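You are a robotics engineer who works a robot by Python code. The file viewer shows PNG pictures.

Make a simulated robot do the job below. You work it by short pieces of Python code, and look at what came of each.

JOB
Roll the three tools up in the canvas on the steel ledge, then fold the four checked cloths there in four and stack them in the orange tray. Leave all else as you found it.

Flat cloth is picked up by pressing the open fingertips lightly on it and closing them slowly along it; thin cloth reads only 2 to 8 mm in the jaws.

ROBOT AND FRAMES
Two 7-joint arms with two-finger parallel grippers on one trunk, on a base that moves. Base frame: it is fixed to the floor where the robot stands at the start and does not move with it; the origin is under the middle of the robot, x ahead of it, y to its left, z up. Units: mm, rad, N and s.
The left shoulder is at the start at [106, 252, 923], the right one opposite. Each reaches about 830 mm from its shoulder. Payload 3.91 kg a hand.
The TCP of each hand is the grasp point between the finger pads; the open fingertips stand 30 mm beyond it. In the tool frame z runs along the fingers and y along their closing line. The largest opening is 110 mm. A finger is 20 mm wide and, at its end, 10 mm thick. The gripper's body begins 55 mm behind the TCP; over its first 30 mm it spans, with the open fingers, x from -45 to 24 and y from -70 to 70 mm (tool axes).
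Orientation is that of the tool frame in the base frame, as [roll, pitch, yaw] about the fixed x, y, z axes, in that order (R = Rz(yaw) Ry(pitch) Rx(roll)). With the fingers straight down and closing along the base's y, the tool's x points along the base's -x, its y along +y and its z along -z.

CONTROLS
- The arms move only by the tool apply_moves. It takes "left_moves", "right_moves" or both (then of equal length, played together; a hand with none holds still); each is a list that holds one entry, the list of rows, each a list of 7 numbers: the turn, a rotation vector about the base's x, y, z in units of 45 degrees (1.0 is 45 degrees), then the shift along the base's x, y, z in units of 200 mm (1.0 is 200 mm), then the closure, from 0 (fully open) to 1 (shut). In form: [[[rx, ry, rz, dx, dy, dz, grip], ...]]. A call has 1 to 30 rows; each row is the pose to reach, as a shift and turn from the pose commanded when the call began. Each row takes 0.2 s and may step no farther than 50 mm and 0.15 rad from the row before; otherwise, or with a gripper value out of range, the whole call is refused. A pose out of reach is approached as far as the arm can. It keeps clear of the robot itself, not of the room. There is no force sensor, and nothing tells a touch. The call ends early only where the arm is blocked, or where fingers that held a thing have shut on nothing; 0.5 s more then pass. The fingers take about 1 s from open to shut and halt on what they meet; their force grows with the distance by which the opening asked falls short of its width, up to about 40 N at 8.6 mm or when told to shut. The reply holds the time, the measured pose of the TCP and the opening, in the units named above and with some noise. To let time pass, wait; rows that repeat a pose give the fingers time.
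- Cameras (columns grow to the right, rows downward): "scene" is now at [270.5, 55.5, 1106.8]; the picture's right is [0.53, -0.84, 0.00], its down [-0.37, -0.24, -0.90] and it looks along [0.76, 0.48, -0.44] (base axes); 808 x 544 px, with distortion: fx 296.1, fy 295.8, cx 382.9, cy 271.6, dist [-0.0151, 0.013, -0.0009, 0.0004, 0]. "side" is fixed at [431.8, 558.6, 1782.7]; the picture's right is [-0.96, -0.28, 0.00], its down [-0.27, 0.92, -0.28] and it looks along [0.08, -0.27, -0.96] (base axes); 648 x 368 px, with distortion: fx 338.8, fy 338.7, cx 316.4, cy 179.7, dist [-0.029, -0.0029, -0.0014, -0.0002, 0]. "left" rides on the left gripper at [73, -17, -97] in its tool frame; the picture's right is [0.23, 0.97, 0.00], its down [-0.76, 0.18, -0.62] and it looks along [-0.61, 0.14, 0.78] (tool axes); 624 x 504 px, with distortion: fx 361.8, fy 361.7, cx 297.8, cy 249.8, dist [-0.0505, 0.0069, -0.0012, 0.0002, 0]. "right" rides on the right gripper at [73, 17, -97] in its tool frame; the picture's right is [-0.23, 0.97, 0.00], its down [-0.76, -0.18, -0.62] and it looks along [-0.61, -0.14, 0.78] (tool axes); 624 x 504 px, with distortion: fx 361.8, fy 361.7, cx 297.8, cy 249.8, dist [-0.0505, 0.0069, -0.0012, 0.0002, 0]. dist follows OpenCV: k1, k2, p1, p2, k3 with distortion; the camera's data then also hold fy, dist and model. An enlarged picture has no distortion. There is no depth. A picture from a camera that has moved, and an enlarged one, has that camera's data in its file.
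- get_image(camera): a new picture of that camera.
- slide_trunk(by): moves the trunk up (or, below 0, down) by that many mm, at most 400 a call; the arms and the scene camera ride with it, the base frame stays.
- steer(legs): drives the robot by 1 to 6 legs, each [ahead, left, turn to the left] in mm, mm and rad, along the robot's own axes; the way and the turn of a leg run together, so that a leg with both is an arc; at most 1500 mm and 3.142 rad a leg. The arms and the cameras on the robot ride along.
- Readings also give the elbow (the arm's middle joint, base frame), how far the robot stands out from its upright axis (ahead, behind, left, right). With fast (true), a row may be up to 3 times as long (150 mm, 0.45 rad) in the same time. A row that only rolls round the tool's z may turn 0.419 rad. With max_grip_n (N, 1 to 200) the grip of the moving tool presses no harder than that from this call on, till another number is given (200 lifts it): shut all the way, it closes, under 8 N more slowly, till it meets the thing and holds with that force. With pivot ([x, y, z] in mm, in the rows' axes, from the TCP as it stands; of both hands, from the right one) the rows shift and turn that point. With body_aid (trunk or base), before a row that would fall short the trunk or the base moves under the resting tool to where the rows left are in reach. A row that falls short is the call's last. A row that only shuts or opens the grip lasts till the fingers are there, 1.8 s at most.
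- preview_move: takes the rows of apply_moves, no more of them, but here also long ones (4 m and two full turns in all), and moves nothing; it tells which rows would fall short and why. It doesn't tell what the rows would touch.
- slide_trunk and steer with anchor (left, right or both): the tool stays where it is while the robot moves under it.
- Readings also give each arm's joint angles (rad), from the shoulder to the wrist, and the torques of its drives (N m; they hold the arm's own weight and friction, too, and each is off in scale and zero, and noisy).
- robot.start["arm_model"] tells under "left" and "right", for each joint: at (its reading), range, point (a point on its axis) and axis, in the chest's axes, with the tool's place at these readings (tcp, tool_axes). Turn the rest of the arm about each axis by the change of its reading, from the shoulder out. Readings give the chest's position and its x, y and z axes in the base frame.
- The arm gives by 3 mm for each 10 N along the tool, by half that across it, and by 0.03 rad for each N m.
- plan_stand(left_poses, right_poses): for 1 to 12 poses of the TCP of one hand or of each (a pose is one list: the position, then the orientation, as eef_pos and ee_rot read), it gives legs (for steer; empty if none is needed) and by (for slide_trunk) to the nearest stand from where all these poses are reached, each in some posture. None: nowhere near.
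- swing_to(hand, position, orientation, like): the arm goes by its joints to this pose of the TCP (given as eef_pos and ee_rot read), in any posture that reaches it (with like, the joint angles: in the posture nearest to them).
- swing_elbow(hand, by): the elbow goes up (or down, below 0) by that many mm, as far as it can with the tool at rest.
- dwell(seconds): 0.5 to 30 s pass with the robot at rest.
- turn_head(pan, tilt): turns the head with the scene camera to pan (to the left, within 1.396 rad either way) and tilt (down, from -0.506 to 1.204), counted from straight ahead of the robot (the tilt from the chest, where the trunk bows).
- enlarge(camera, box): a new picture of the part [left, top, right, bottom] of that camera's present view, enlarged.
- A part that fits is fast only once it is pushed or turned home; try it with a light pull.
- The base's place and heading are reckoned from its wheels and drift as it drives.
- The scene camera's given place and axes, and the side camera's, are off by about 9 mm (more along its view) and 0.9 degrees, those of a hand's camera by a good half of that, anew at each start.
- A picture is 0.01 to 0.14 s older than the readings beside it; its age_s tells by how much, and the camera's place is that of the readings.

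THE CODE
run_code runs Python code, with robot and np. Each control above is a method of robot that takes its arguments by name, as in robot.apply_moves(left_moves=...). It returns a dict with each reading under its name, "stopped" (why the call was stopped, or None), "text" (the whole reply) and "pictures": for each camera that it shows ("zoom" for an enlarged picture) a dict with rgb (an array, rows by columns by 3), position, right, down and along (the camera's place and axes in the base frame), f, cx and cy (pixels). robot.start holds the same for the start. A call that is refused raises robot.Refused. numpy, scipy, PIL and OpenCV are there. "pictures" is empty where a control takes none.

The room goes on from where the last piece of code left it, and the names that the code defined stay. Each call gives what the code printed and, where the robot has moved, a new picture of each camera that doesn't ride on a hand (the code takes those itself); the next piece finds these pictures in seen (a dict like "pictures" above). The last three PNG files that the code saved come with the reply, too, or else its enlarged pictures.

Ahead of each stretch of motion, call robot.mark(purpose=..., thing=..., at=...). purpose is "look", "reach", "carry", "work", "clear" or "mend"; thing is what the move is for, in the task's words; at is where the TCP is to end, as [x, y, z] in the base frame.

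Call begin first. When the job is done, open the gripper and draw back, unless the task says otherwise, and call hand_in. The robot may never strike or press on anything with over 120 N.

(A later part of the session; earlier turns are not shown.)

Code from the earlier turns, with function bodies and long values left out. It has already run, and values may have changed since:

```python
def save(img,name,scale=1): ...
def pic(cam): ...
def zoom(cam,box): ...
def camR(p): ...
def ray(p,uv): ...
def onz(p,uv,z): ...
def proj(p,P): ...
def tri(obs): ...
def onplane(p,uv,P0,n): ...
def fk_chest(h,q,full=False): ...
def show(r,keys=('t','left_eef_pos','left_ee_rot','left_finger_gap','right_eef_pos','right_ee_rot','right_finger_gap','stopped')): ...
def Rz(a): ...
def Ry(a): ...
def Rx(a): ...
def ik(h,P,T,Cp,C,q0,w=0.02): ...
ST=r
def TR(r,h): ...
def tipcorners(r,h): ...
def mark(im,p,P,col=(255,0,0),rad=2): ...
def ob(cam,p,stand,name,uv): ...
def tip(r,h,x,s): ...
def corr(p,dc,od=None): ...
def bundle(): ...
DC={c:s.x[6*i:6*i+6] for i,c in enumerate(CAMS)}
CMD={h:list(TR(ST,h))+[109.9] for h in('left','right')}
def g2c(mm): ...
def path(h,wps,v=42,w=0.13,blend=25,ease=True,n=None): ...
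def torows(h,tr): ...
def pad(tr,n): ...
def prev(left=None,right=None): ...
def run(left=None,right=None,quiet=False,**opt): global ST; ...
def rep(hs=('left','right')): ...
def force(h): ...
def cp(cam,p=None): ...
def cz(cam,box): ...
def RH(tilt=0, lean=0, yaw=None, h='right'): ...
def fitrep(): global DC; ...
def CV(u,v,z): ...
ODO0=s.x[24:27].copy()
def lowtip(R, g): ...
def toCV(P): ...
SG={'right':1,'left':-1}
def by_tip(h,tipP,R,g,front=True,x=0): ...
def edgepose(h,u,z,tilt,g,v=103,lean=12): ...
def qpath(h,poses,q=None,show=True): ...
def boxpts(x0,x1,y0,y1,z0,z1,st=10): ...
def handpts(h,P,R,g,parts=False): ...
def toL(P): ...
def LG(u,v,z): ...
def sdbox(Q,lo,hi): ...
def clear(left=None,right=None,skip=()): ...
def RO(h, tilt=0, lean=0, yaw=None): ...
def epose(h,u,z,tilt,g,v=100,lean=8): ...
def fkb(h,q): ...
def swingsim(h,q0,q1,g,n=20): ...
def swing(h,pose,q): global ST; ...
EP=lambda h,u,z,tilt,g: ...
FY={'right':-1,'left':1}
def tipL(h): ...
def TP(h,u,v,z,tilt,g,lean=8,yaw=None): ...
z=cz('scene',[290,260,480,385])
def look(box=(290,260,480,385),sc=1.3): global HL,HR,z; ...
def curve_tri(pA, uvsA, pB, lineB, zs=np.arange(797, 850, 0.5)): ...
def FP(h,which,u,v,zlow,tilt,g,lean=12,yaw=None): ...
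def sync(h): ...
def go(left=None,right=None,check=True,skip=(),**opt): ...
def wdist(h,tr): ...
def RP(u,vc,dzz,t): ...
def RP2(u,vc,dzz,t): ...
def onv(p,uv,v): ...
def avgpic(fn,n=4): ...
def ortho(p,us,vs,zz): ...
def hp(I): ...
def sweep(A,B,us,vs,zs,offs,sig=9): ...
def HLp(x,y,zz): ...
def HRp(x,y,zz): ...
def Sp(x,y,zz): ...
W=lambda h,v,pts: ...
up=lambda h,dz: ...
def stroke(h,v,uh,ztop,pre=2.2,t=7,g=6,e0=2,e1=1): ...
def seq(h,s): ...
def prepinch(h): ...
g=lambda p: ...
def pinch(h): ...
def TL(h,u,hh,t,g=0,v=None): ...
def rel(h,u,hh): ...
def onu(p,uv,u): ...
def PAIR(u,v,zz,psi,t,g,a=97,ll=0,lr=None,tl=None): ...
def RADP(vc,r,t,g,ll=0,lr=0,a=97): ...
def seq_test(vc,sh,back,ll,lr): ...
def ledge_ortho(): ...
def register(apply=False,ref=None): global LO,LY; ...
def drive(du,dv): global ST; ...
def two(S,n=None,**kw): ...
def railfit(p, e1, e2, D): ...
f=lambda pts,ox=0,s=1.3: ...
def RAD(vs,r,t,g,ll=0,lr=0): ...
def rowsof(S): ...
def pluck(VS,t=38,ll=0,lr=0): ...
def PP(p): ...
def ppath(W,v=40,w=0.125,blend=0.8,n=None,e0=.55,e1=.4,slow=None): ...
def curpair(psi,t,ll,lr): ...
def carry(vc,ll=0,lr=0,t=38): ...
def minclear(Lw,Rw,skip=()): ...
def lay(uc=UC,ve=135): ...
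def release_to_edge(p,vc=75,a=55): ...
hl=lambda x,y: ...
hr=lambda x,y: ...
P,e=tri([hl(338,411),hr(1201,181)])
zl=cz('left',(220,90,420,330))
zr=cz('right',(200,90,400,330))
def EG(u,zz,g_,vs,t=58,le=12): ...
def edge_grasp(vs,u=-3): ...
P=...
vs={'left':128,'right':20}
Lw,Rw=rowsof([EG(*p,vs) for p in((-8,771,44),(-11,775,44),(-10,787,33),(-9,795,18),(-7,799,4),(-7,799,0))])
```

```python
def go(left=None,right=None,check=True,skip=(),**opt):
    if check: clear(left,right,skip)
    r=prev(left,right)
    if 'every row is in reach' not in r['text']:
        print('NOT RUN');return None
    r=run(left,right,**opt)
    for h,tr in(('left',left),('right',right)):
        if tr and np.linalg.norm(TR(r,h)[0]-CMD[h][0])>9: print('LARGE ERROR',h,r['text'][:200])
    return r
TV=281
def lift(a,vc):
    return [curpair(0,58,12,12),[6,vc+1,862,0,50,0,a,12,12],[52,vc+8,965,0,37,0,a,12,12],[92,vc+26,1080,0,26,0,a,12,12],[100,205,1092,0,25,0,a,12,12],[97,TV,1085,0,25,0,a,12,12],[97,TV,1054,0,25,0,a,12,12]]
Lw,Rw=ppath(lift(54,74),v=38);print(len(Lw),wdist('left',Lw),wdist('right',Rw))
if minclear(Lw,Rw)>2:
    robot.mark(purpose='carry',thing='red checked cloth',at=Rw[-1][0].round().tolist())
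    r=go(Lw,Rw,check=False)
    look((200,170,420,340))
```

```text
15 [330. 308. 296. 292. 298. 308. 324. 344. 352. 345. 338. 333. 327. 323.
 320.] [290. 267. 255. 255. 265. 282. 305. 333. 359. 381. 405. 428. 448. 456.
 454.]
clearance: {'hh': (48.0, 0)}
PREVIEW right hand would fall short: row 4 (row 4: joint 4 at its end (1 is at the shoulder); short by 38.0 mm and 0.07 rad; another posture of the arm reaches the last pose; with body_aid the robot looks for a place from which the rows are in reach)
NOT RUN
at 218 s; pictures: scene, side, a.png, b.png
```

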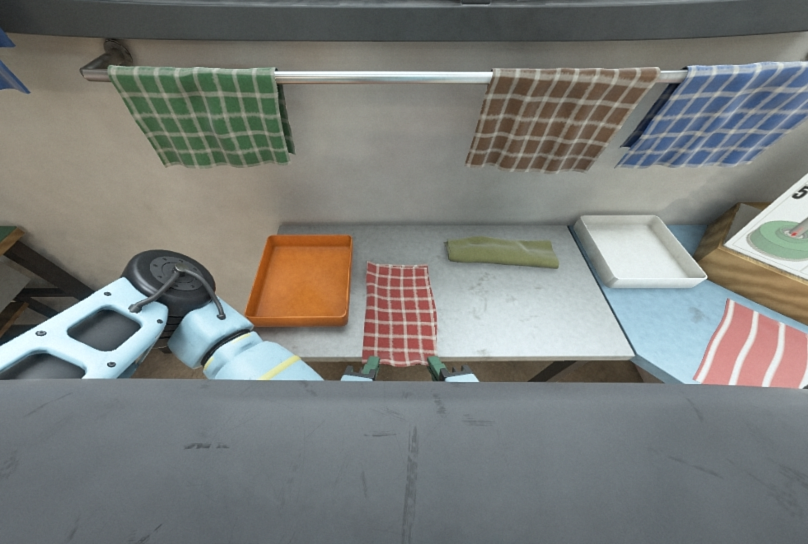

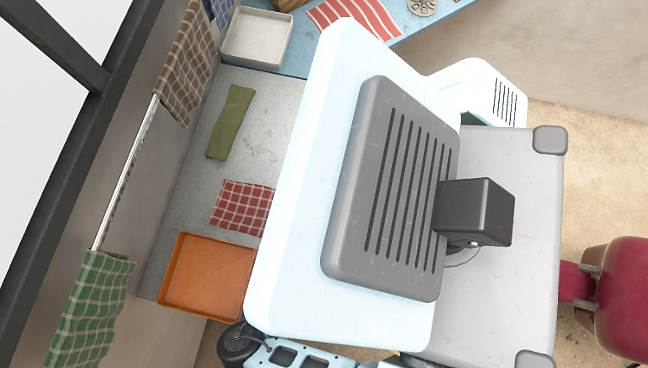

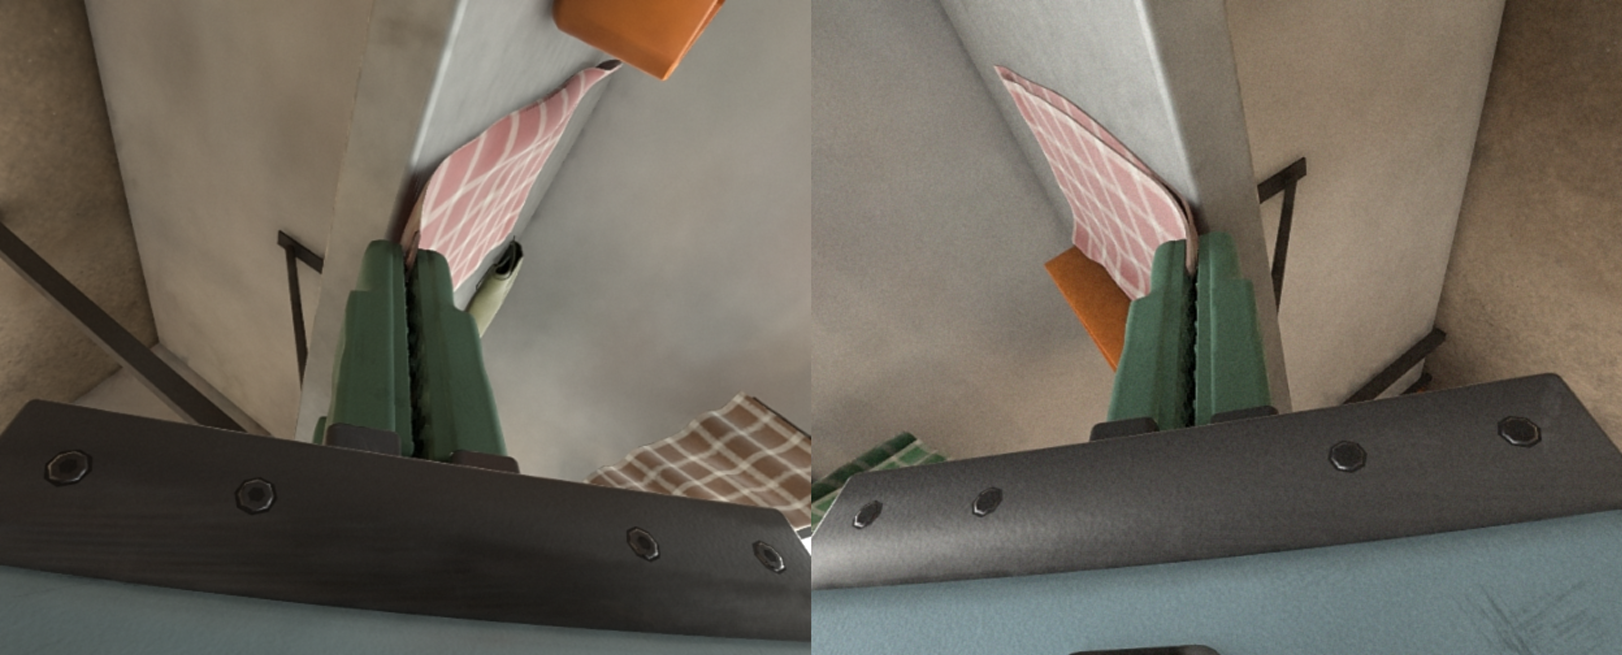

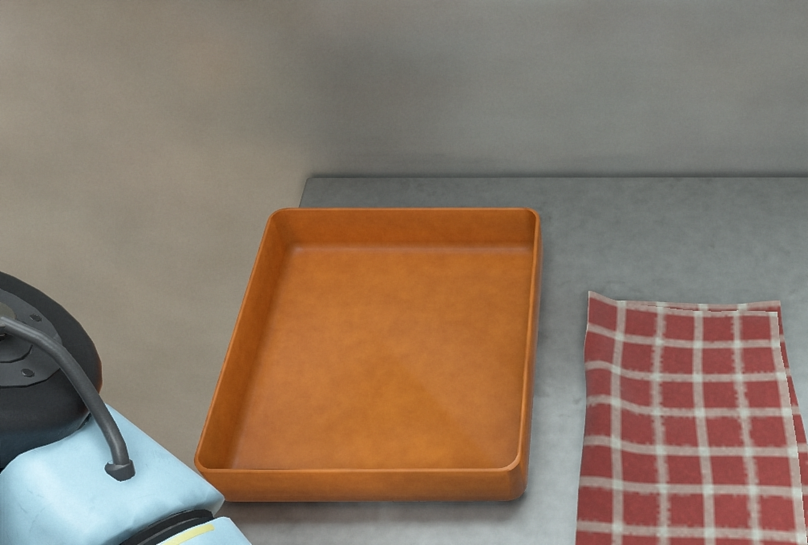

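```python
def lift(a,vc):
    return [curpair(0,58,12,12),[14,vc+3,858,0,42,0,a,12,12],[70,vc+14,960,0,29,0,a,12,12],[98,vc+28,1080,0,25,0,a,12,12],[100,205,1092,0,25,0,a,12,12],[97,TV,1085,0,25,0,a,12,12],[97,TV,1054,0,25,0,a,12,12]]
Lw,Rw=ppath(lift(54,74),v=38);print(len(Lw),wdist('left',Lw),wdist('right',Rw))
if minclear(Lw,Rw)>2:
    robot.mark(purpose='carry',thing='red checked cloth',at=Rw[-1][0].round().tolist())
    r=go(Lw,Rw,check=False)
    look((200,170,420,340))
```

```text
16 [333. 317. 309. 308. 314. 326. 335. 345. 357. 358. 348. 339. 332. 327.
 323. 320.] [294. 278. 272. 275. 286. 303. 317. 332. 350. 368. 387. 408. 429. 448.
 456. 454.]
clearance: {('right', 'fing', 'ledge'): (19.1, 0), ('left', 'fing', 'ledge'): (19.1, 0), 'hh': (47.9, 0)}
PREVIEW every row is in reach
t=222.0 left pos [ 619.3  681.5 1081.1] err [ 0.73 -0.1   0.5 ] rot err [ 0.  -0.2  0.3] gap 2.6 q [ 2.07  1.12 -1.49  2.29  1.41 -1.33 -0.39] elbow [381.9, 979.1, 1210.0] F [ 7.3 -1.1 20.7]
t=222.0 right pos [ 627.1  561.1 1081.5] err [ 0.47 -0.3   0.9 ] rot err [ 0.1 -0.   0.1] gap 2.6 q [ 1.86  0.02 -1.3   1.76  1.08 -1.67  0.01] elbow [584.1, 220.9, 1164.9] F [ 5.3  3.1 32.6]
at 222 s; pictures: scene, side, a.png, b.png
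```

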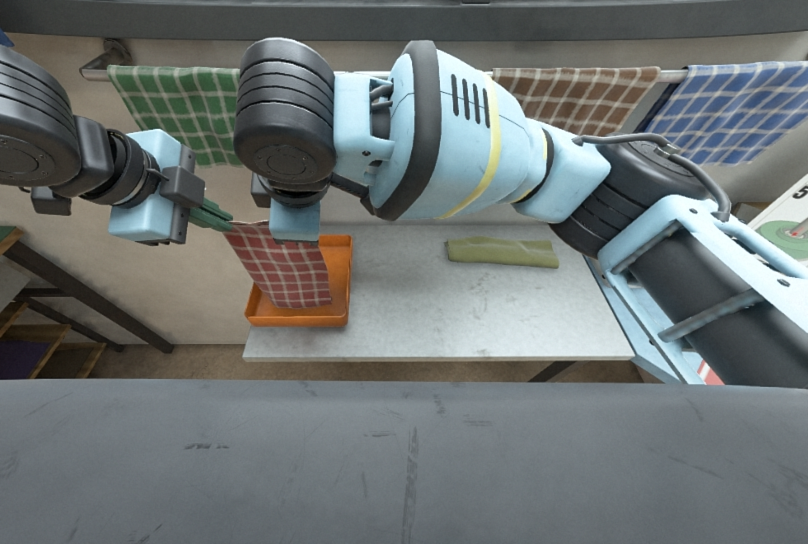

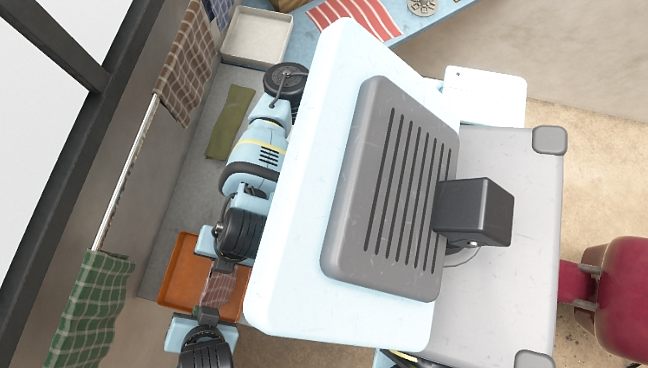

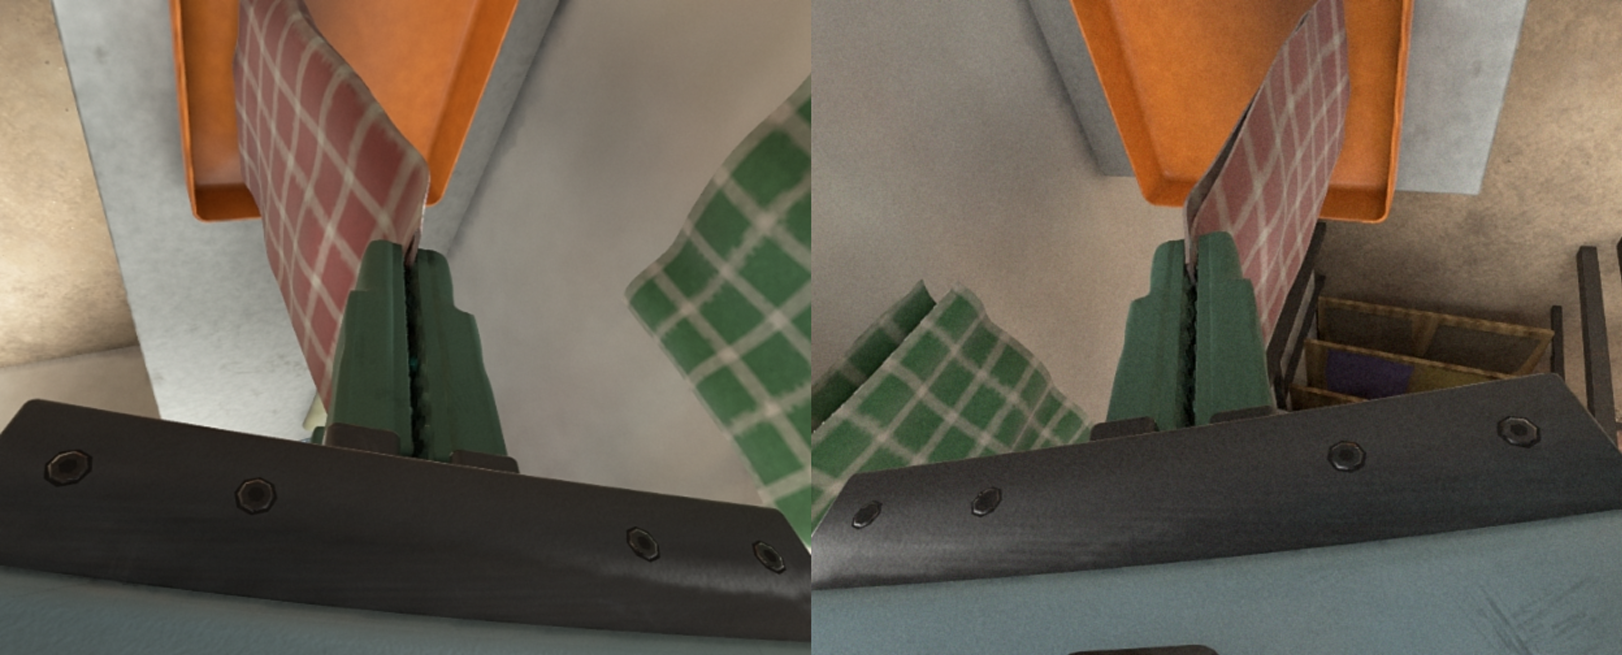

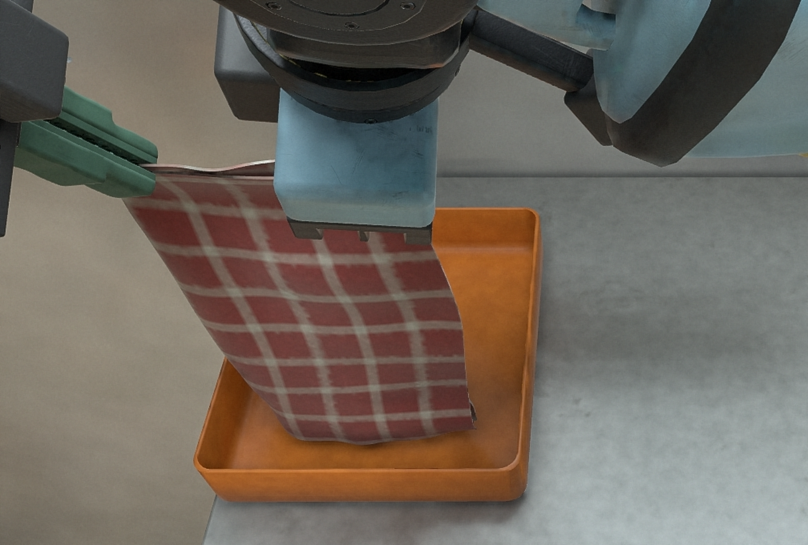

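```python
print(Sp(300,440,822),Sp(370,444,822),Sp(475,428,822))
def layfold(a,z0=801,u0=108,tv=TV,start=None):
    # z0: height of what the cloth is laid on; u0: where the lower edge is to land
    W=[start or [97,tv,1054,0,25,0,a,12,12],[u0+4,tv,z0+226,0,25,0,a,12,12],[u0+124,tv,z0+108,0,28,0,a,12,12],[u0+104,tv,z0+88,0,31,0,a,12,12],[u0+58,tv,z0+58,0,39,0,a,12,12],[u0+30,tv,z0+32,0,45,0,a,12,12]]
    return W
W=layfold(54)
Lw,Rw=ppath(W,v=26,blend=0.6);print(len(Lw),wdist('left',Lw),wdist('right',Rw))
if minclear(Lw,Rw)>5:
    robot.mark(purpose='work',thing='red checked cloth',at=Rw[-1][0].round().tolist())
    r=go(Lw,Rw,check=False)
    look((220,210,390,345))
```

```text
[ 95. 326. 822.] [ 92. 280. 822.] [103. 214. 822.]
14 [324. 336. 351. 368. 386. 404. 424. 439. 429. 407. 385. 368. 359. 355.] [457. 466. 477. 490. 504. 518. 534. 546. 538. 520. 503. 489. 482. 479.]
clearance: {('right', 'body', 'trayR'): (16.7, 13), ('right', 'body', 'trayN'): (16.7, 13), ('left', 'body', 'trayL'): (16.7, 13), ('left', 'body', 'trayN'): (16.7, 13), ('left', 'body', 'green'): (16.5, 7), 'hh': (48.4, 7)}
PREVIEW every row is in reach
t=226.0 left pos [651.8 683.4 854.1] err [ 0.65 -0.39  0.35] rot err [-0.2  0.2  0.2] gap 2.3 q [ 1.43  1.06 -1.67  2.16  0.22 -0.9  -0.04] elbow [374.9, 967.0, 1089.9] F [-2.2  7.5 23.1]
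t=226.0 right pos [659.2 563.8 854.5] err [-0.    0.22  0.75] rot err [-0.1  0.2  0. ] gap 2.6 q [ 1.5   0.04 -1.72  1.65  0.3  -1.33  0.15] elbow [550.0, 211.9, 1037.0] F [ 5.5  1.4 29.4]
at 226 s; pictures: scene, side, a.png, b.png
```

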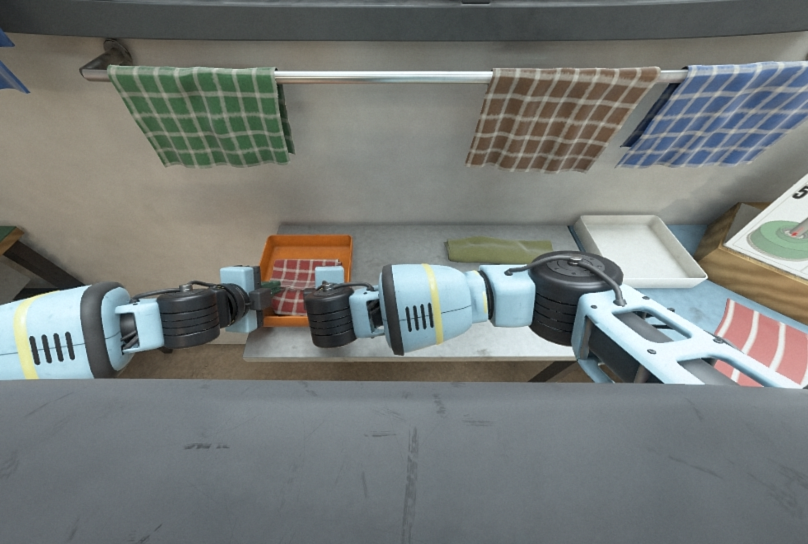

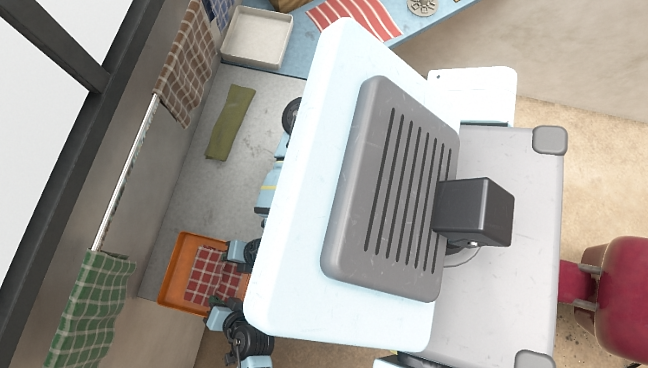

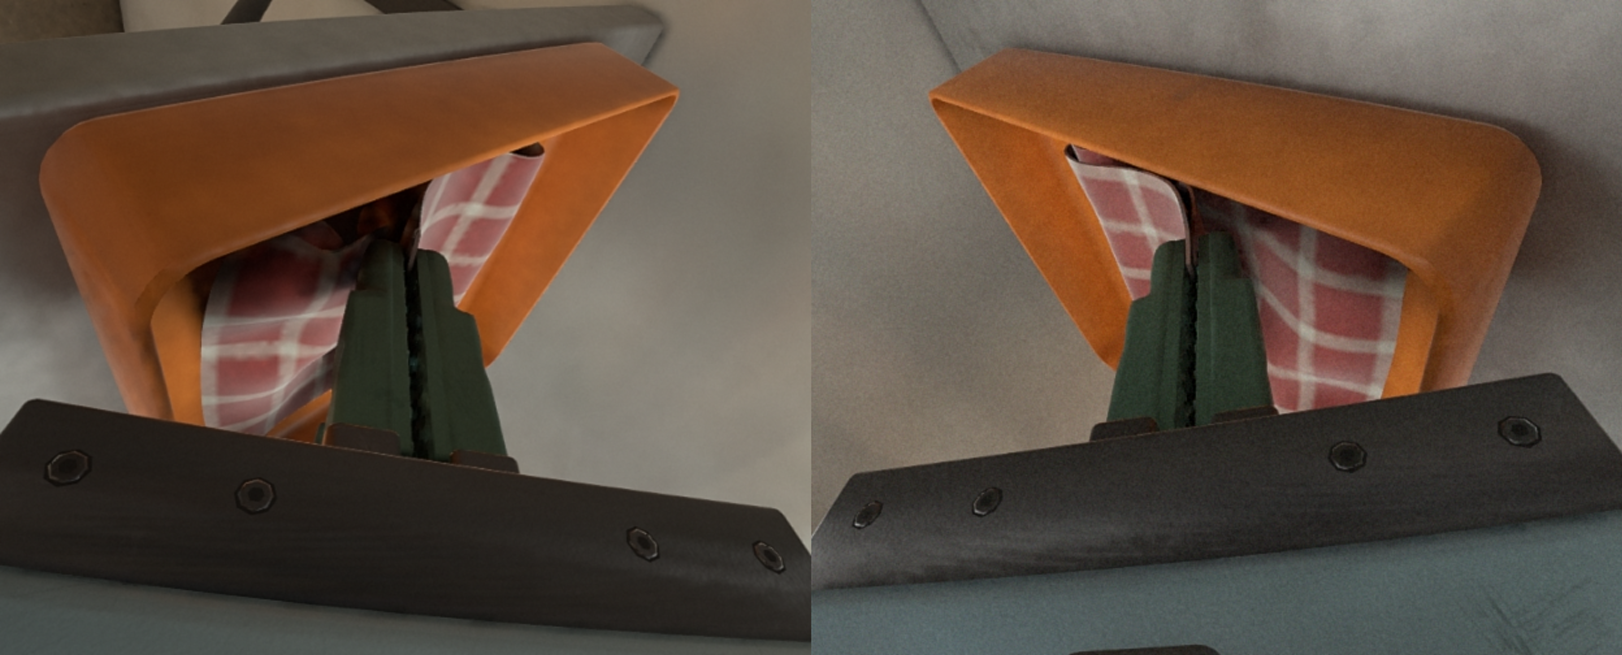

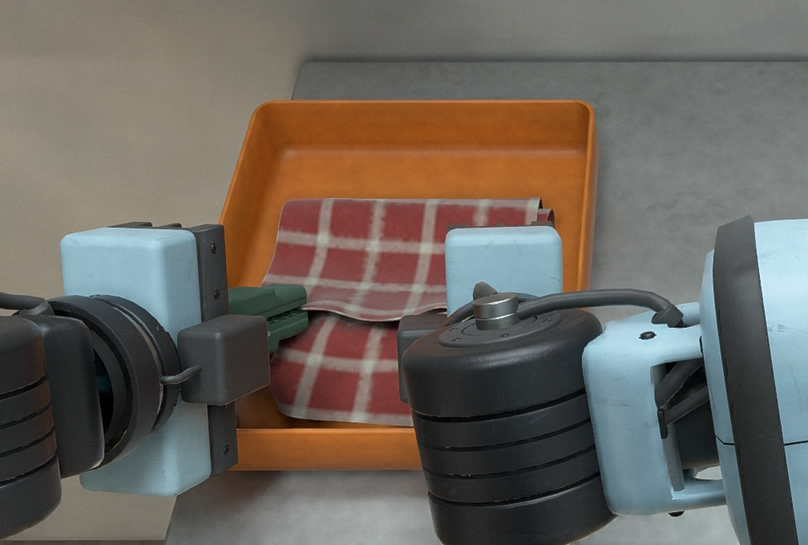

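```python
print('lower edge',Sp(290,417,804),Sp(350,422,804),Sp(410,426,804),'left side',Sp(273,395,806),'fold',Sp(284,201,814),Sp(400,198,814),Sp(542,199,814),Sp(554,210,808))
print(HLp(205,340,804),HLp(215,275,804),HRp(1405,272,804),HRp(1385,395,804))
z2=cz('scene',(255,270,335,324));save(z2['rgb'],'a.png',1.5)
zl=cz('left',(130,130,340,330));save(g(zl),'b.png',1.3)
zs_=corr(zoom('side',(150,220,260,330)),DC['side'],ODO0);save(zs_['rgb'],'c.png',2)
```

```text
lower edge [ 90. 331. 804.] [ 87. 300. 804.] [ 85. 268. 804.] left side [102. 342. 806.] fold [227. 360. 814.] [229. 293. 814.] [227. 211. 814.] [224. 204. 808.]
[ 89. 303. 804.] [ 93. 330. 804.] [ 86. 228. 804.] [ 86. 298. 804.]
at 226 s; pictures: a.png, b.png, c.png
```

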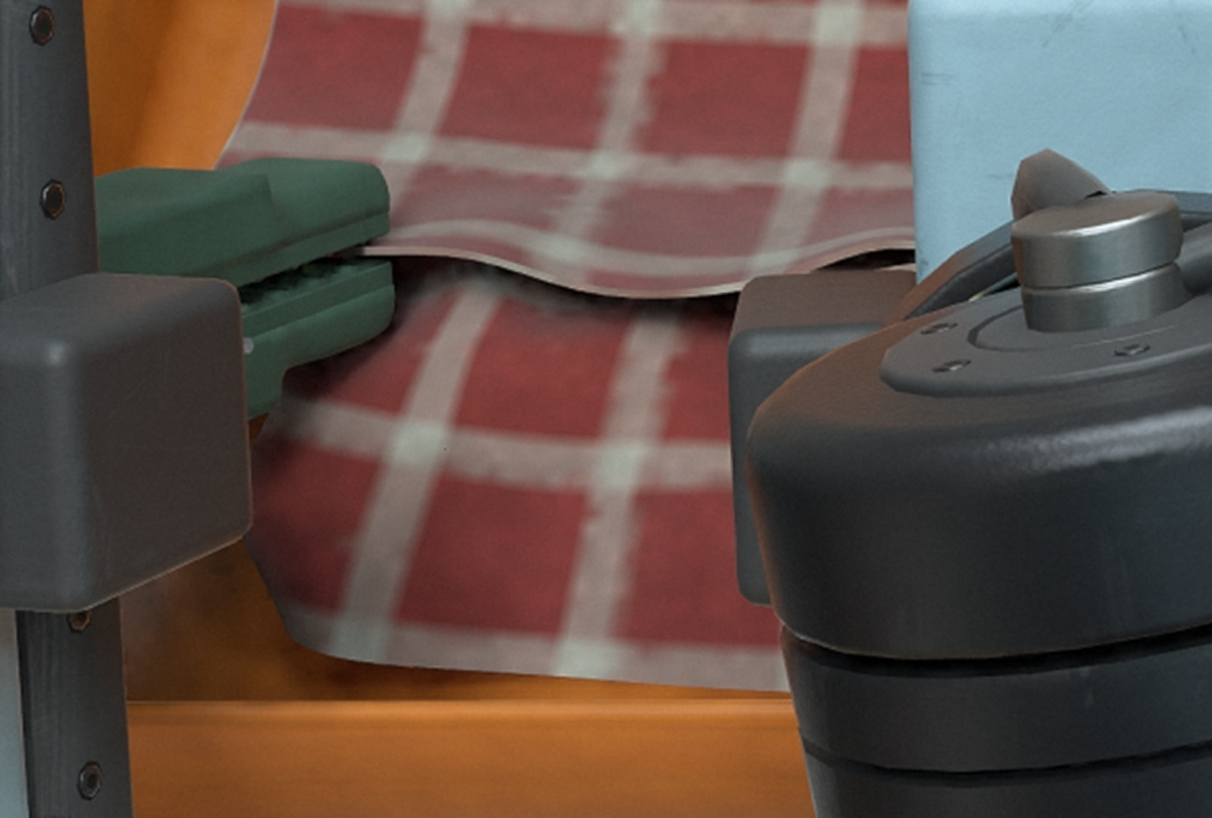

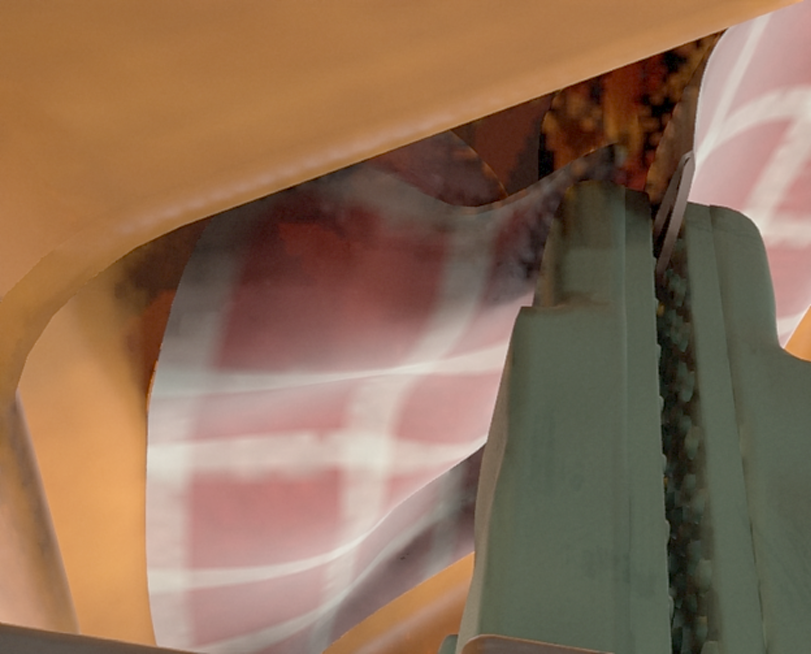

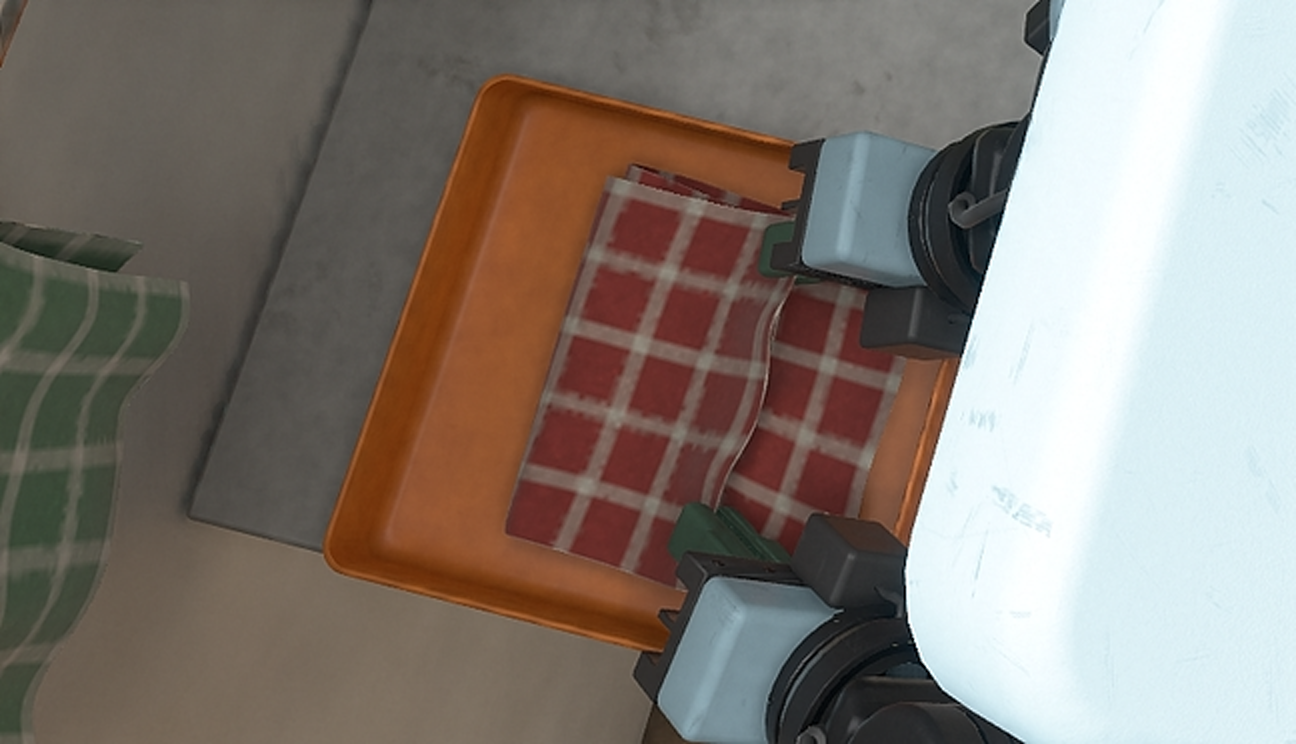

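```python
W2=[W[-1],[118,279,824,0,36,0,54,12,12],[99,278,818,0,27,0,54,12,12]]
Lw,Rw=ppath(W2,v=20,w=.1,blend=0.6);print(len(Lw))
if minclear(Lw,Rw)>1:
    robot.mark(purpose='work',thing='red checked cloth',at=Rw[-1][0].round().tolist())
    r=go(Lw,Rw,check=False)
    look((220,210,390,345))
    zs_=corr(zoom('side',(150,220,260,330)),DC['side'],ODO0);save(zs_['rgb'],'c.png',2)
```

```text
5
clearance: {('right', 'fing', 'ledge'): (14.6, 4), ('right', 'fing', 'trayN'): (5.4, 4), ('left', 'fing', 'ledge'): (14.6, 4), ('left', 'fing', 'trayN'): (5.4, 4), 'hh': (48.4, 1)}
PREVIEW every row is in reach
t=227.4 left pos [620.3 678.8 844.3] err [0.45 0.12 0.15] rot err [-0.  -0.3  0.1] gap 2.3 q [ 1.56  1.04 -1.74  2.16  0.68 -0.94 -0.21] elbow [388.0, 965.9, 1110.0] F [-1.6  7.8 24. ]
t=227.4 right pos [628.5 558.8 845.4] err [0.6  0.32 1.25] rot err [-0.2 -0.1 -0. ] gap 2.6 q [ 1.48  0.06 -1.62  1.65  0.62 -1.35  0.04] elbow [549.0, 206.0, 1034.7] F [ 6.2  1.1 27.2]
at 227 s; pictures: scene, side, a.png, b.png, c.png
```

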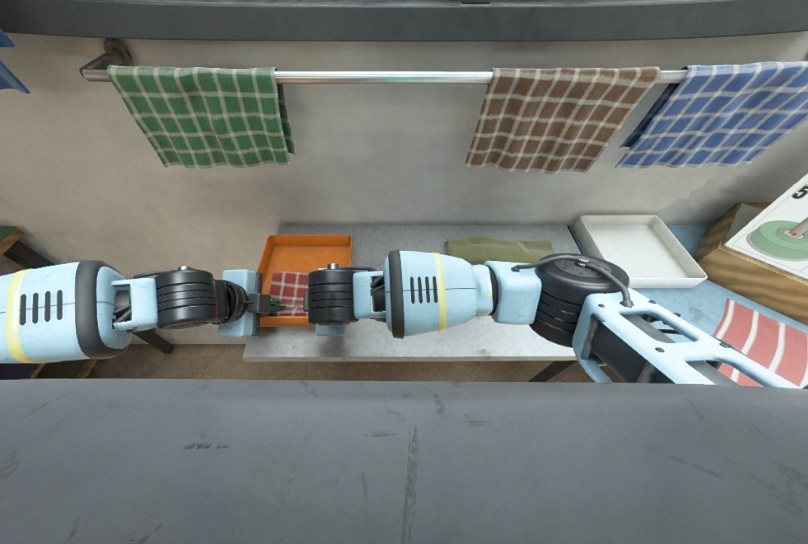

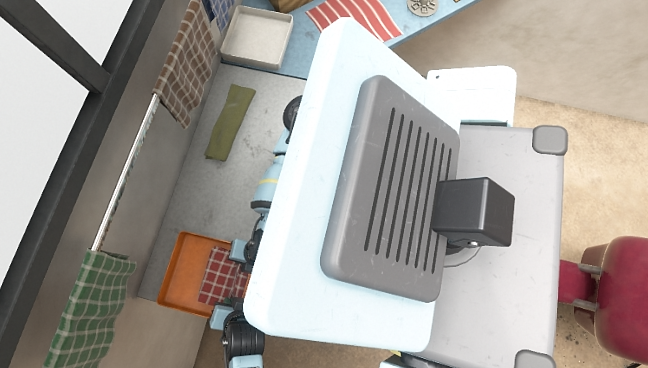

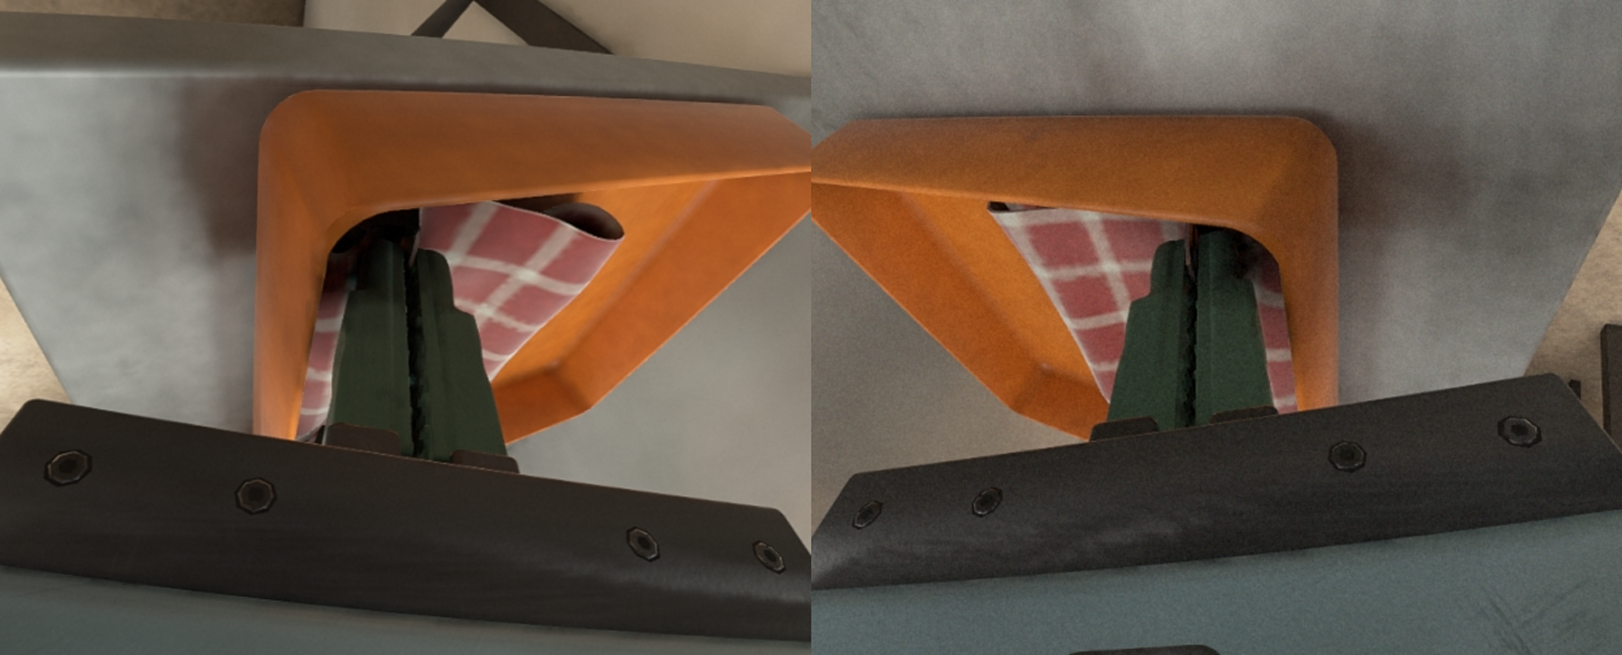

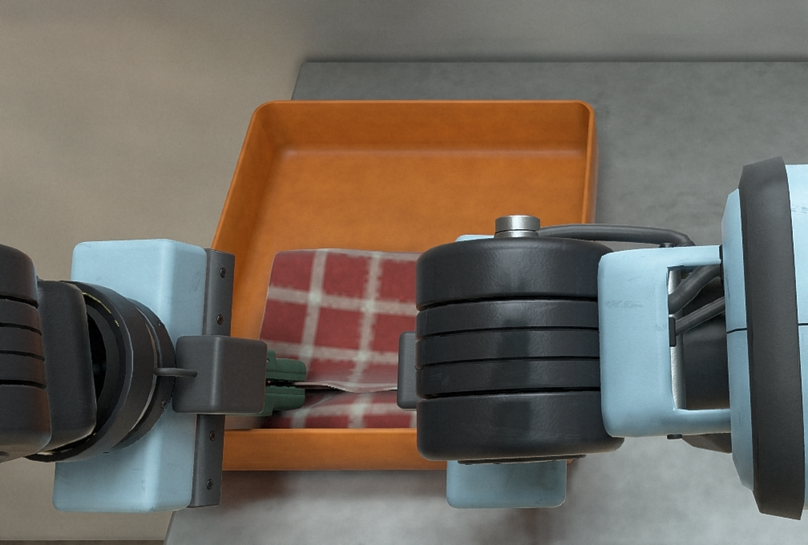

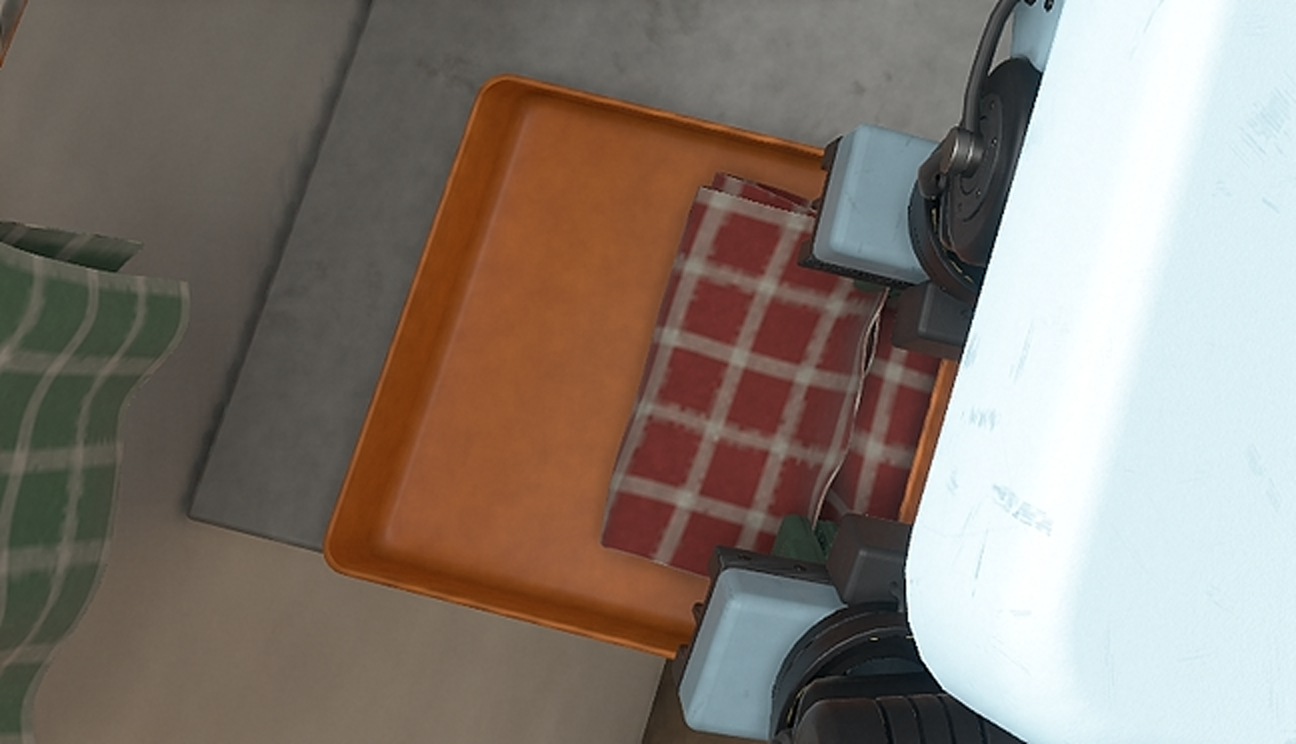

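```python
W3=[W2[-1],[135,279,880,0,29,0,54,12,12],[180,280,936,0,32,0,54,12,12],[212,281,960,0,33,0,54,12,12],[216,281,932,0,32,0,54,12,12]]
Lw,Rw=ppath(W3,v=28,blend=0.5);print(len(Lw))
if minclear(Lw,Rw)>4:
    robot.mark(purpose='mend',thing='red checked cloth',at=Rw[-1][0].round().tolist())
    r=go(Lw,Rw,check=False)
    look((220,210,390,345))
    zs_=corr(zoom('side',(150,220,260,330)),DC['side'],ODO0);save(zs_['rgb'],'c.png',2)
```

```text
9
clearance: {('right', 'fing', 'trayN'): (17.2, 0), ('left', 'fing', 'trayN'): (17.2, 0), 'hh': (48.4, 0)}
PREVIEW every row is in reach
t=229.7 left pos [735.2 689.5 956. ] err [ 1.04  0.15 -0.89] rot err [-0.   0.1  0. ] gap 2.3 q [ 1.82  0.95 -1.62  1.92  1.05 -0.98 -0.49] elbow [428.2, 948.1, 1155.0] F [-0.6  3.3 23.7]
t=229.7 right pos [742.8 569.6 957. ] err [0.58 0.46 0.11] rot err [-0.3  0.1  0.1] gap 2.6 q [ 1.69  0.01 -1.46  1.41  0.8  -1.31 -0.23] elbow [573.9, 225.0, 1103.8] F [ 7.8  3.8 29.6]
at 230 s; pictures: scene, side, a.png, b.png, c.png
```

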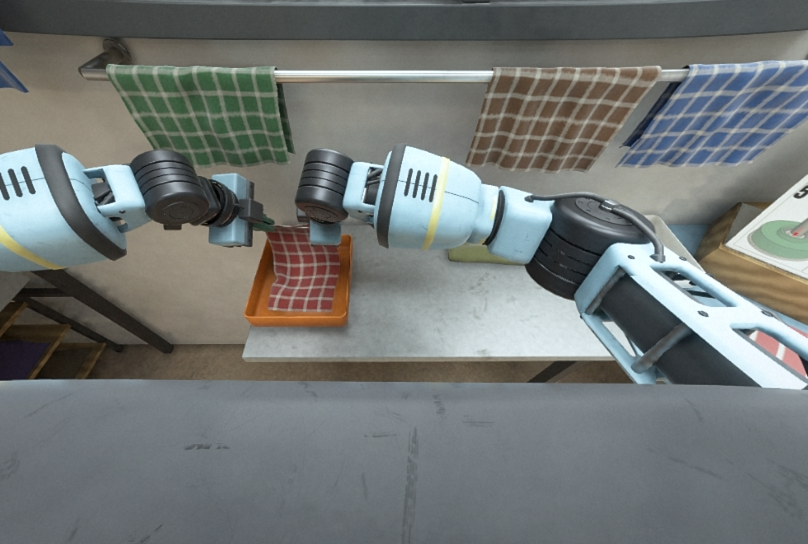

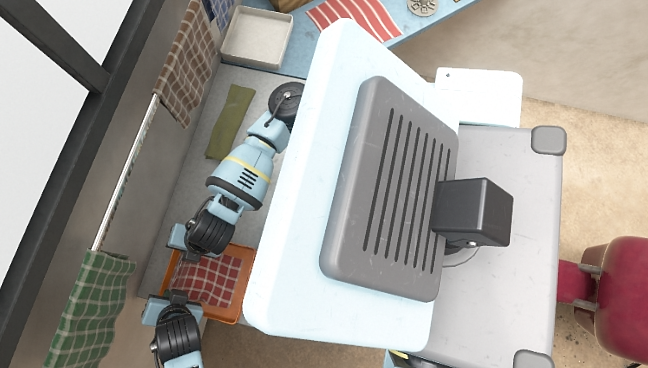

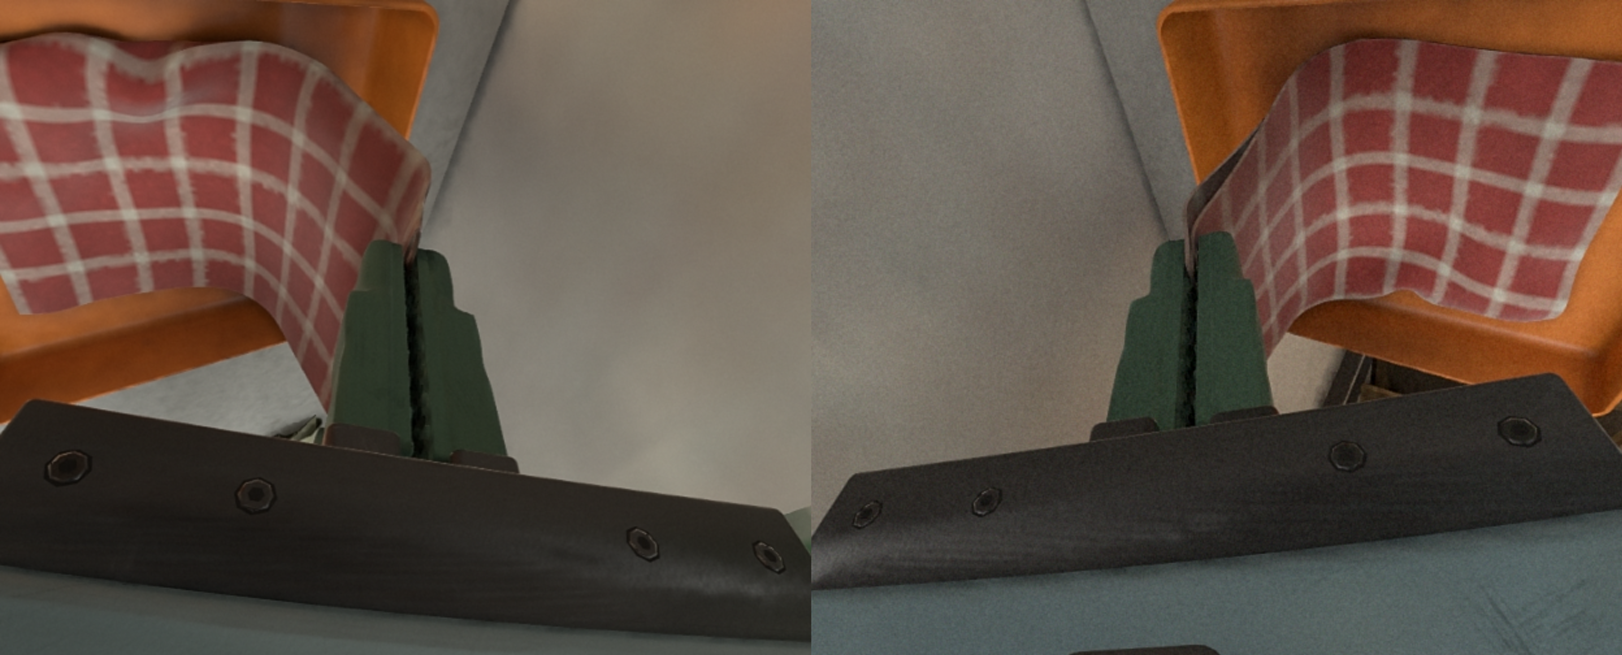

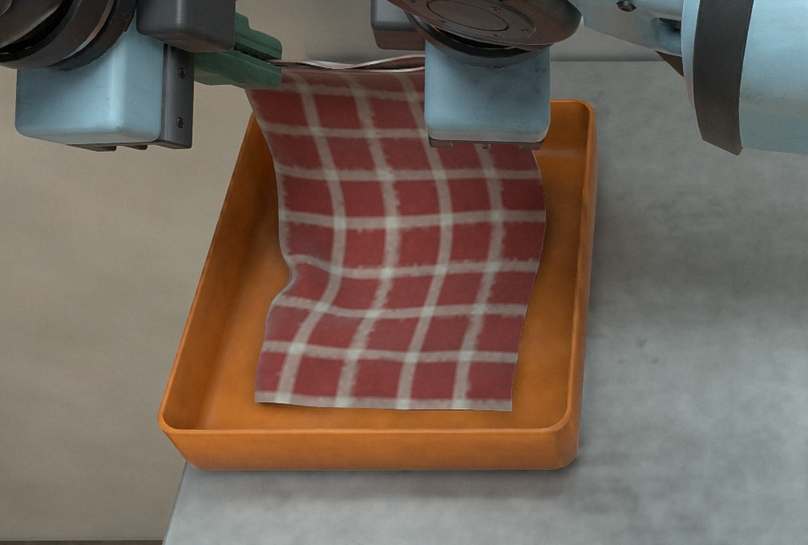

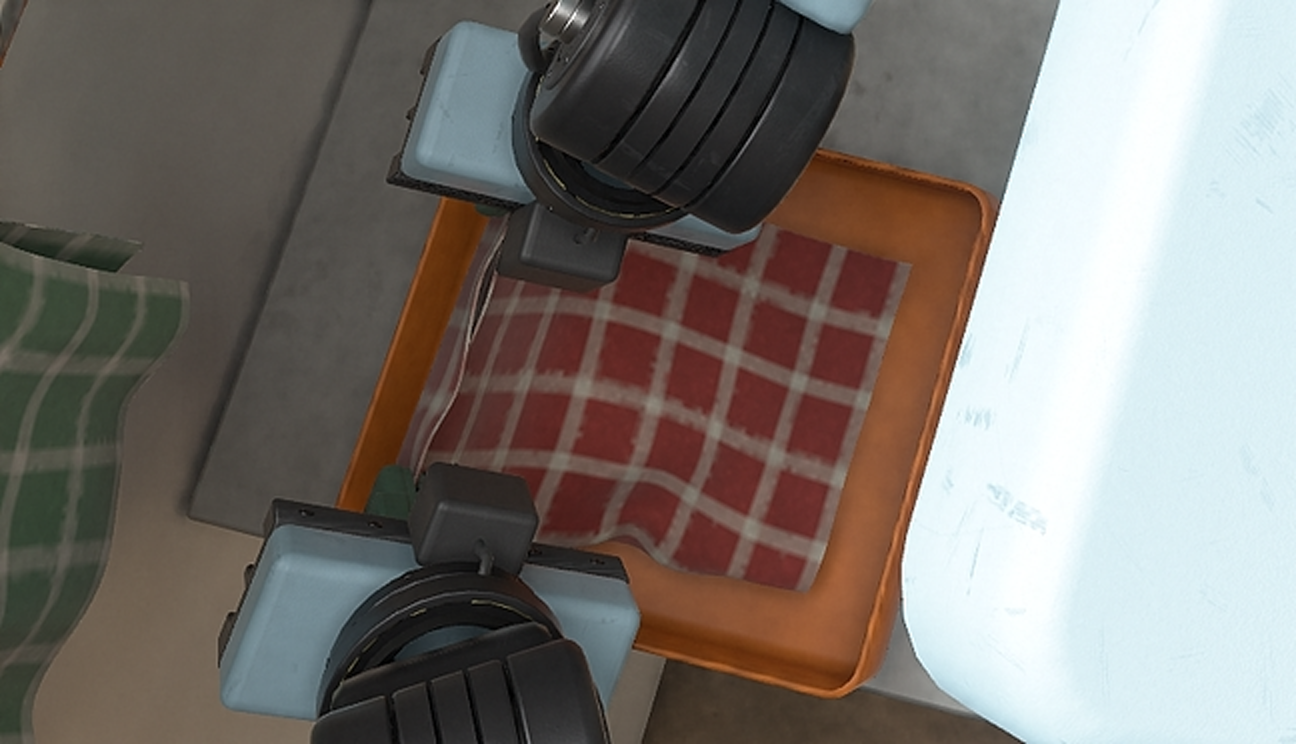

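```python
print(Sp(256,402,804),Sp(512,411,804))
for n,a,b in((2,(478,310),(1472,110)),(3,(490,268),(1405,101)),(4,(497,218),(1335,108)),(5,(493,175),(1287,145))):
    P,e=tri([(z,a),hr(*b)]);print(n,toL(P).round(1),np.round(e,1))
for n,a,b in((3,(335,274),(178,110)),(4,(340,222),(243,108)),(5,(333,175),(298,135)),(6,(318,132),(343,175))):
    P,e=tri([(z,a),hl(*b)]);print(n,toL(P).round(1),np.round(e,1))
```

```text
[ 99. 351. 804.] [ 93. 216. 804.]
2 [[158.8 241.7 800.5]] [0.2 0.2]
3 [[186.1 237.8 802.8]] [0. 0.]
4 [[213.  235.4 815.2]] [0.8 0.8]
5 [[222.3 235.1 845.1]] [2.6 2.6]
3 [[179.8 322.2 808.8]] [1.7 1.7]
4 [[207.7 323.9 816.2]] [1.2 1.2]
5 [[223.  324.5 839.8]] [0.9 0.9]
6 [[228.7 325.7 870.2]] [0.3 0.3]
at 230 s; pictures: none, as the robot has not moved
```

```python
W4=[W3[-1],[196,281,912,0,32,0,54,12,12],[150,282,878,0,32,0,54,12,12],[128,282,852,0,32,0,54,12,12]]
Lw,Rw=ppath(W4,v=26,blend=0.6);print(len(Lw))
if minclear(Lw,Rw)>4:
    robot.mark(purpose='work',thing='red checked cloth',at=Rw[-1][0].round().tolist())
    r=go(Lw,Rw,check=False)
    look((220,210,390,345))
    zs_=corr(zoom('side',(150,220,260,330)),DC['side'],ODO0);save(zs_['rgb'],'c.png',2)
```

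```text
6
clearance: {'hh': (48.4, 1)}
PREVIEW every row is in reach
t=231.4 left pos [646.4 684.4 876.3] err [ 0.11 -0.06 -0.59] rot err [ 0.1 -0.   0.1] gap 2.3 q [ 1.62  1.06 -1.71  2.16  0.68 -0.95 -0.23] elbow [388.9, 969.0, 1121.2] F [-0.2  6.3 23. ]
t=231.4 right pos [654.6 564.7 877.4] err [0.25 0.44 0.51] rot err [-0.2  0.   0.1] gap 2.6 q [ 1.54  0.05 -1.6   1.64  0.6  -1.36  0.02] elbow [558.0, 210.8, 1053.9] F [ 8.1  2.5 28.1]
at 232 s; pictures: scene, side, a.png, b.png, c.png
```

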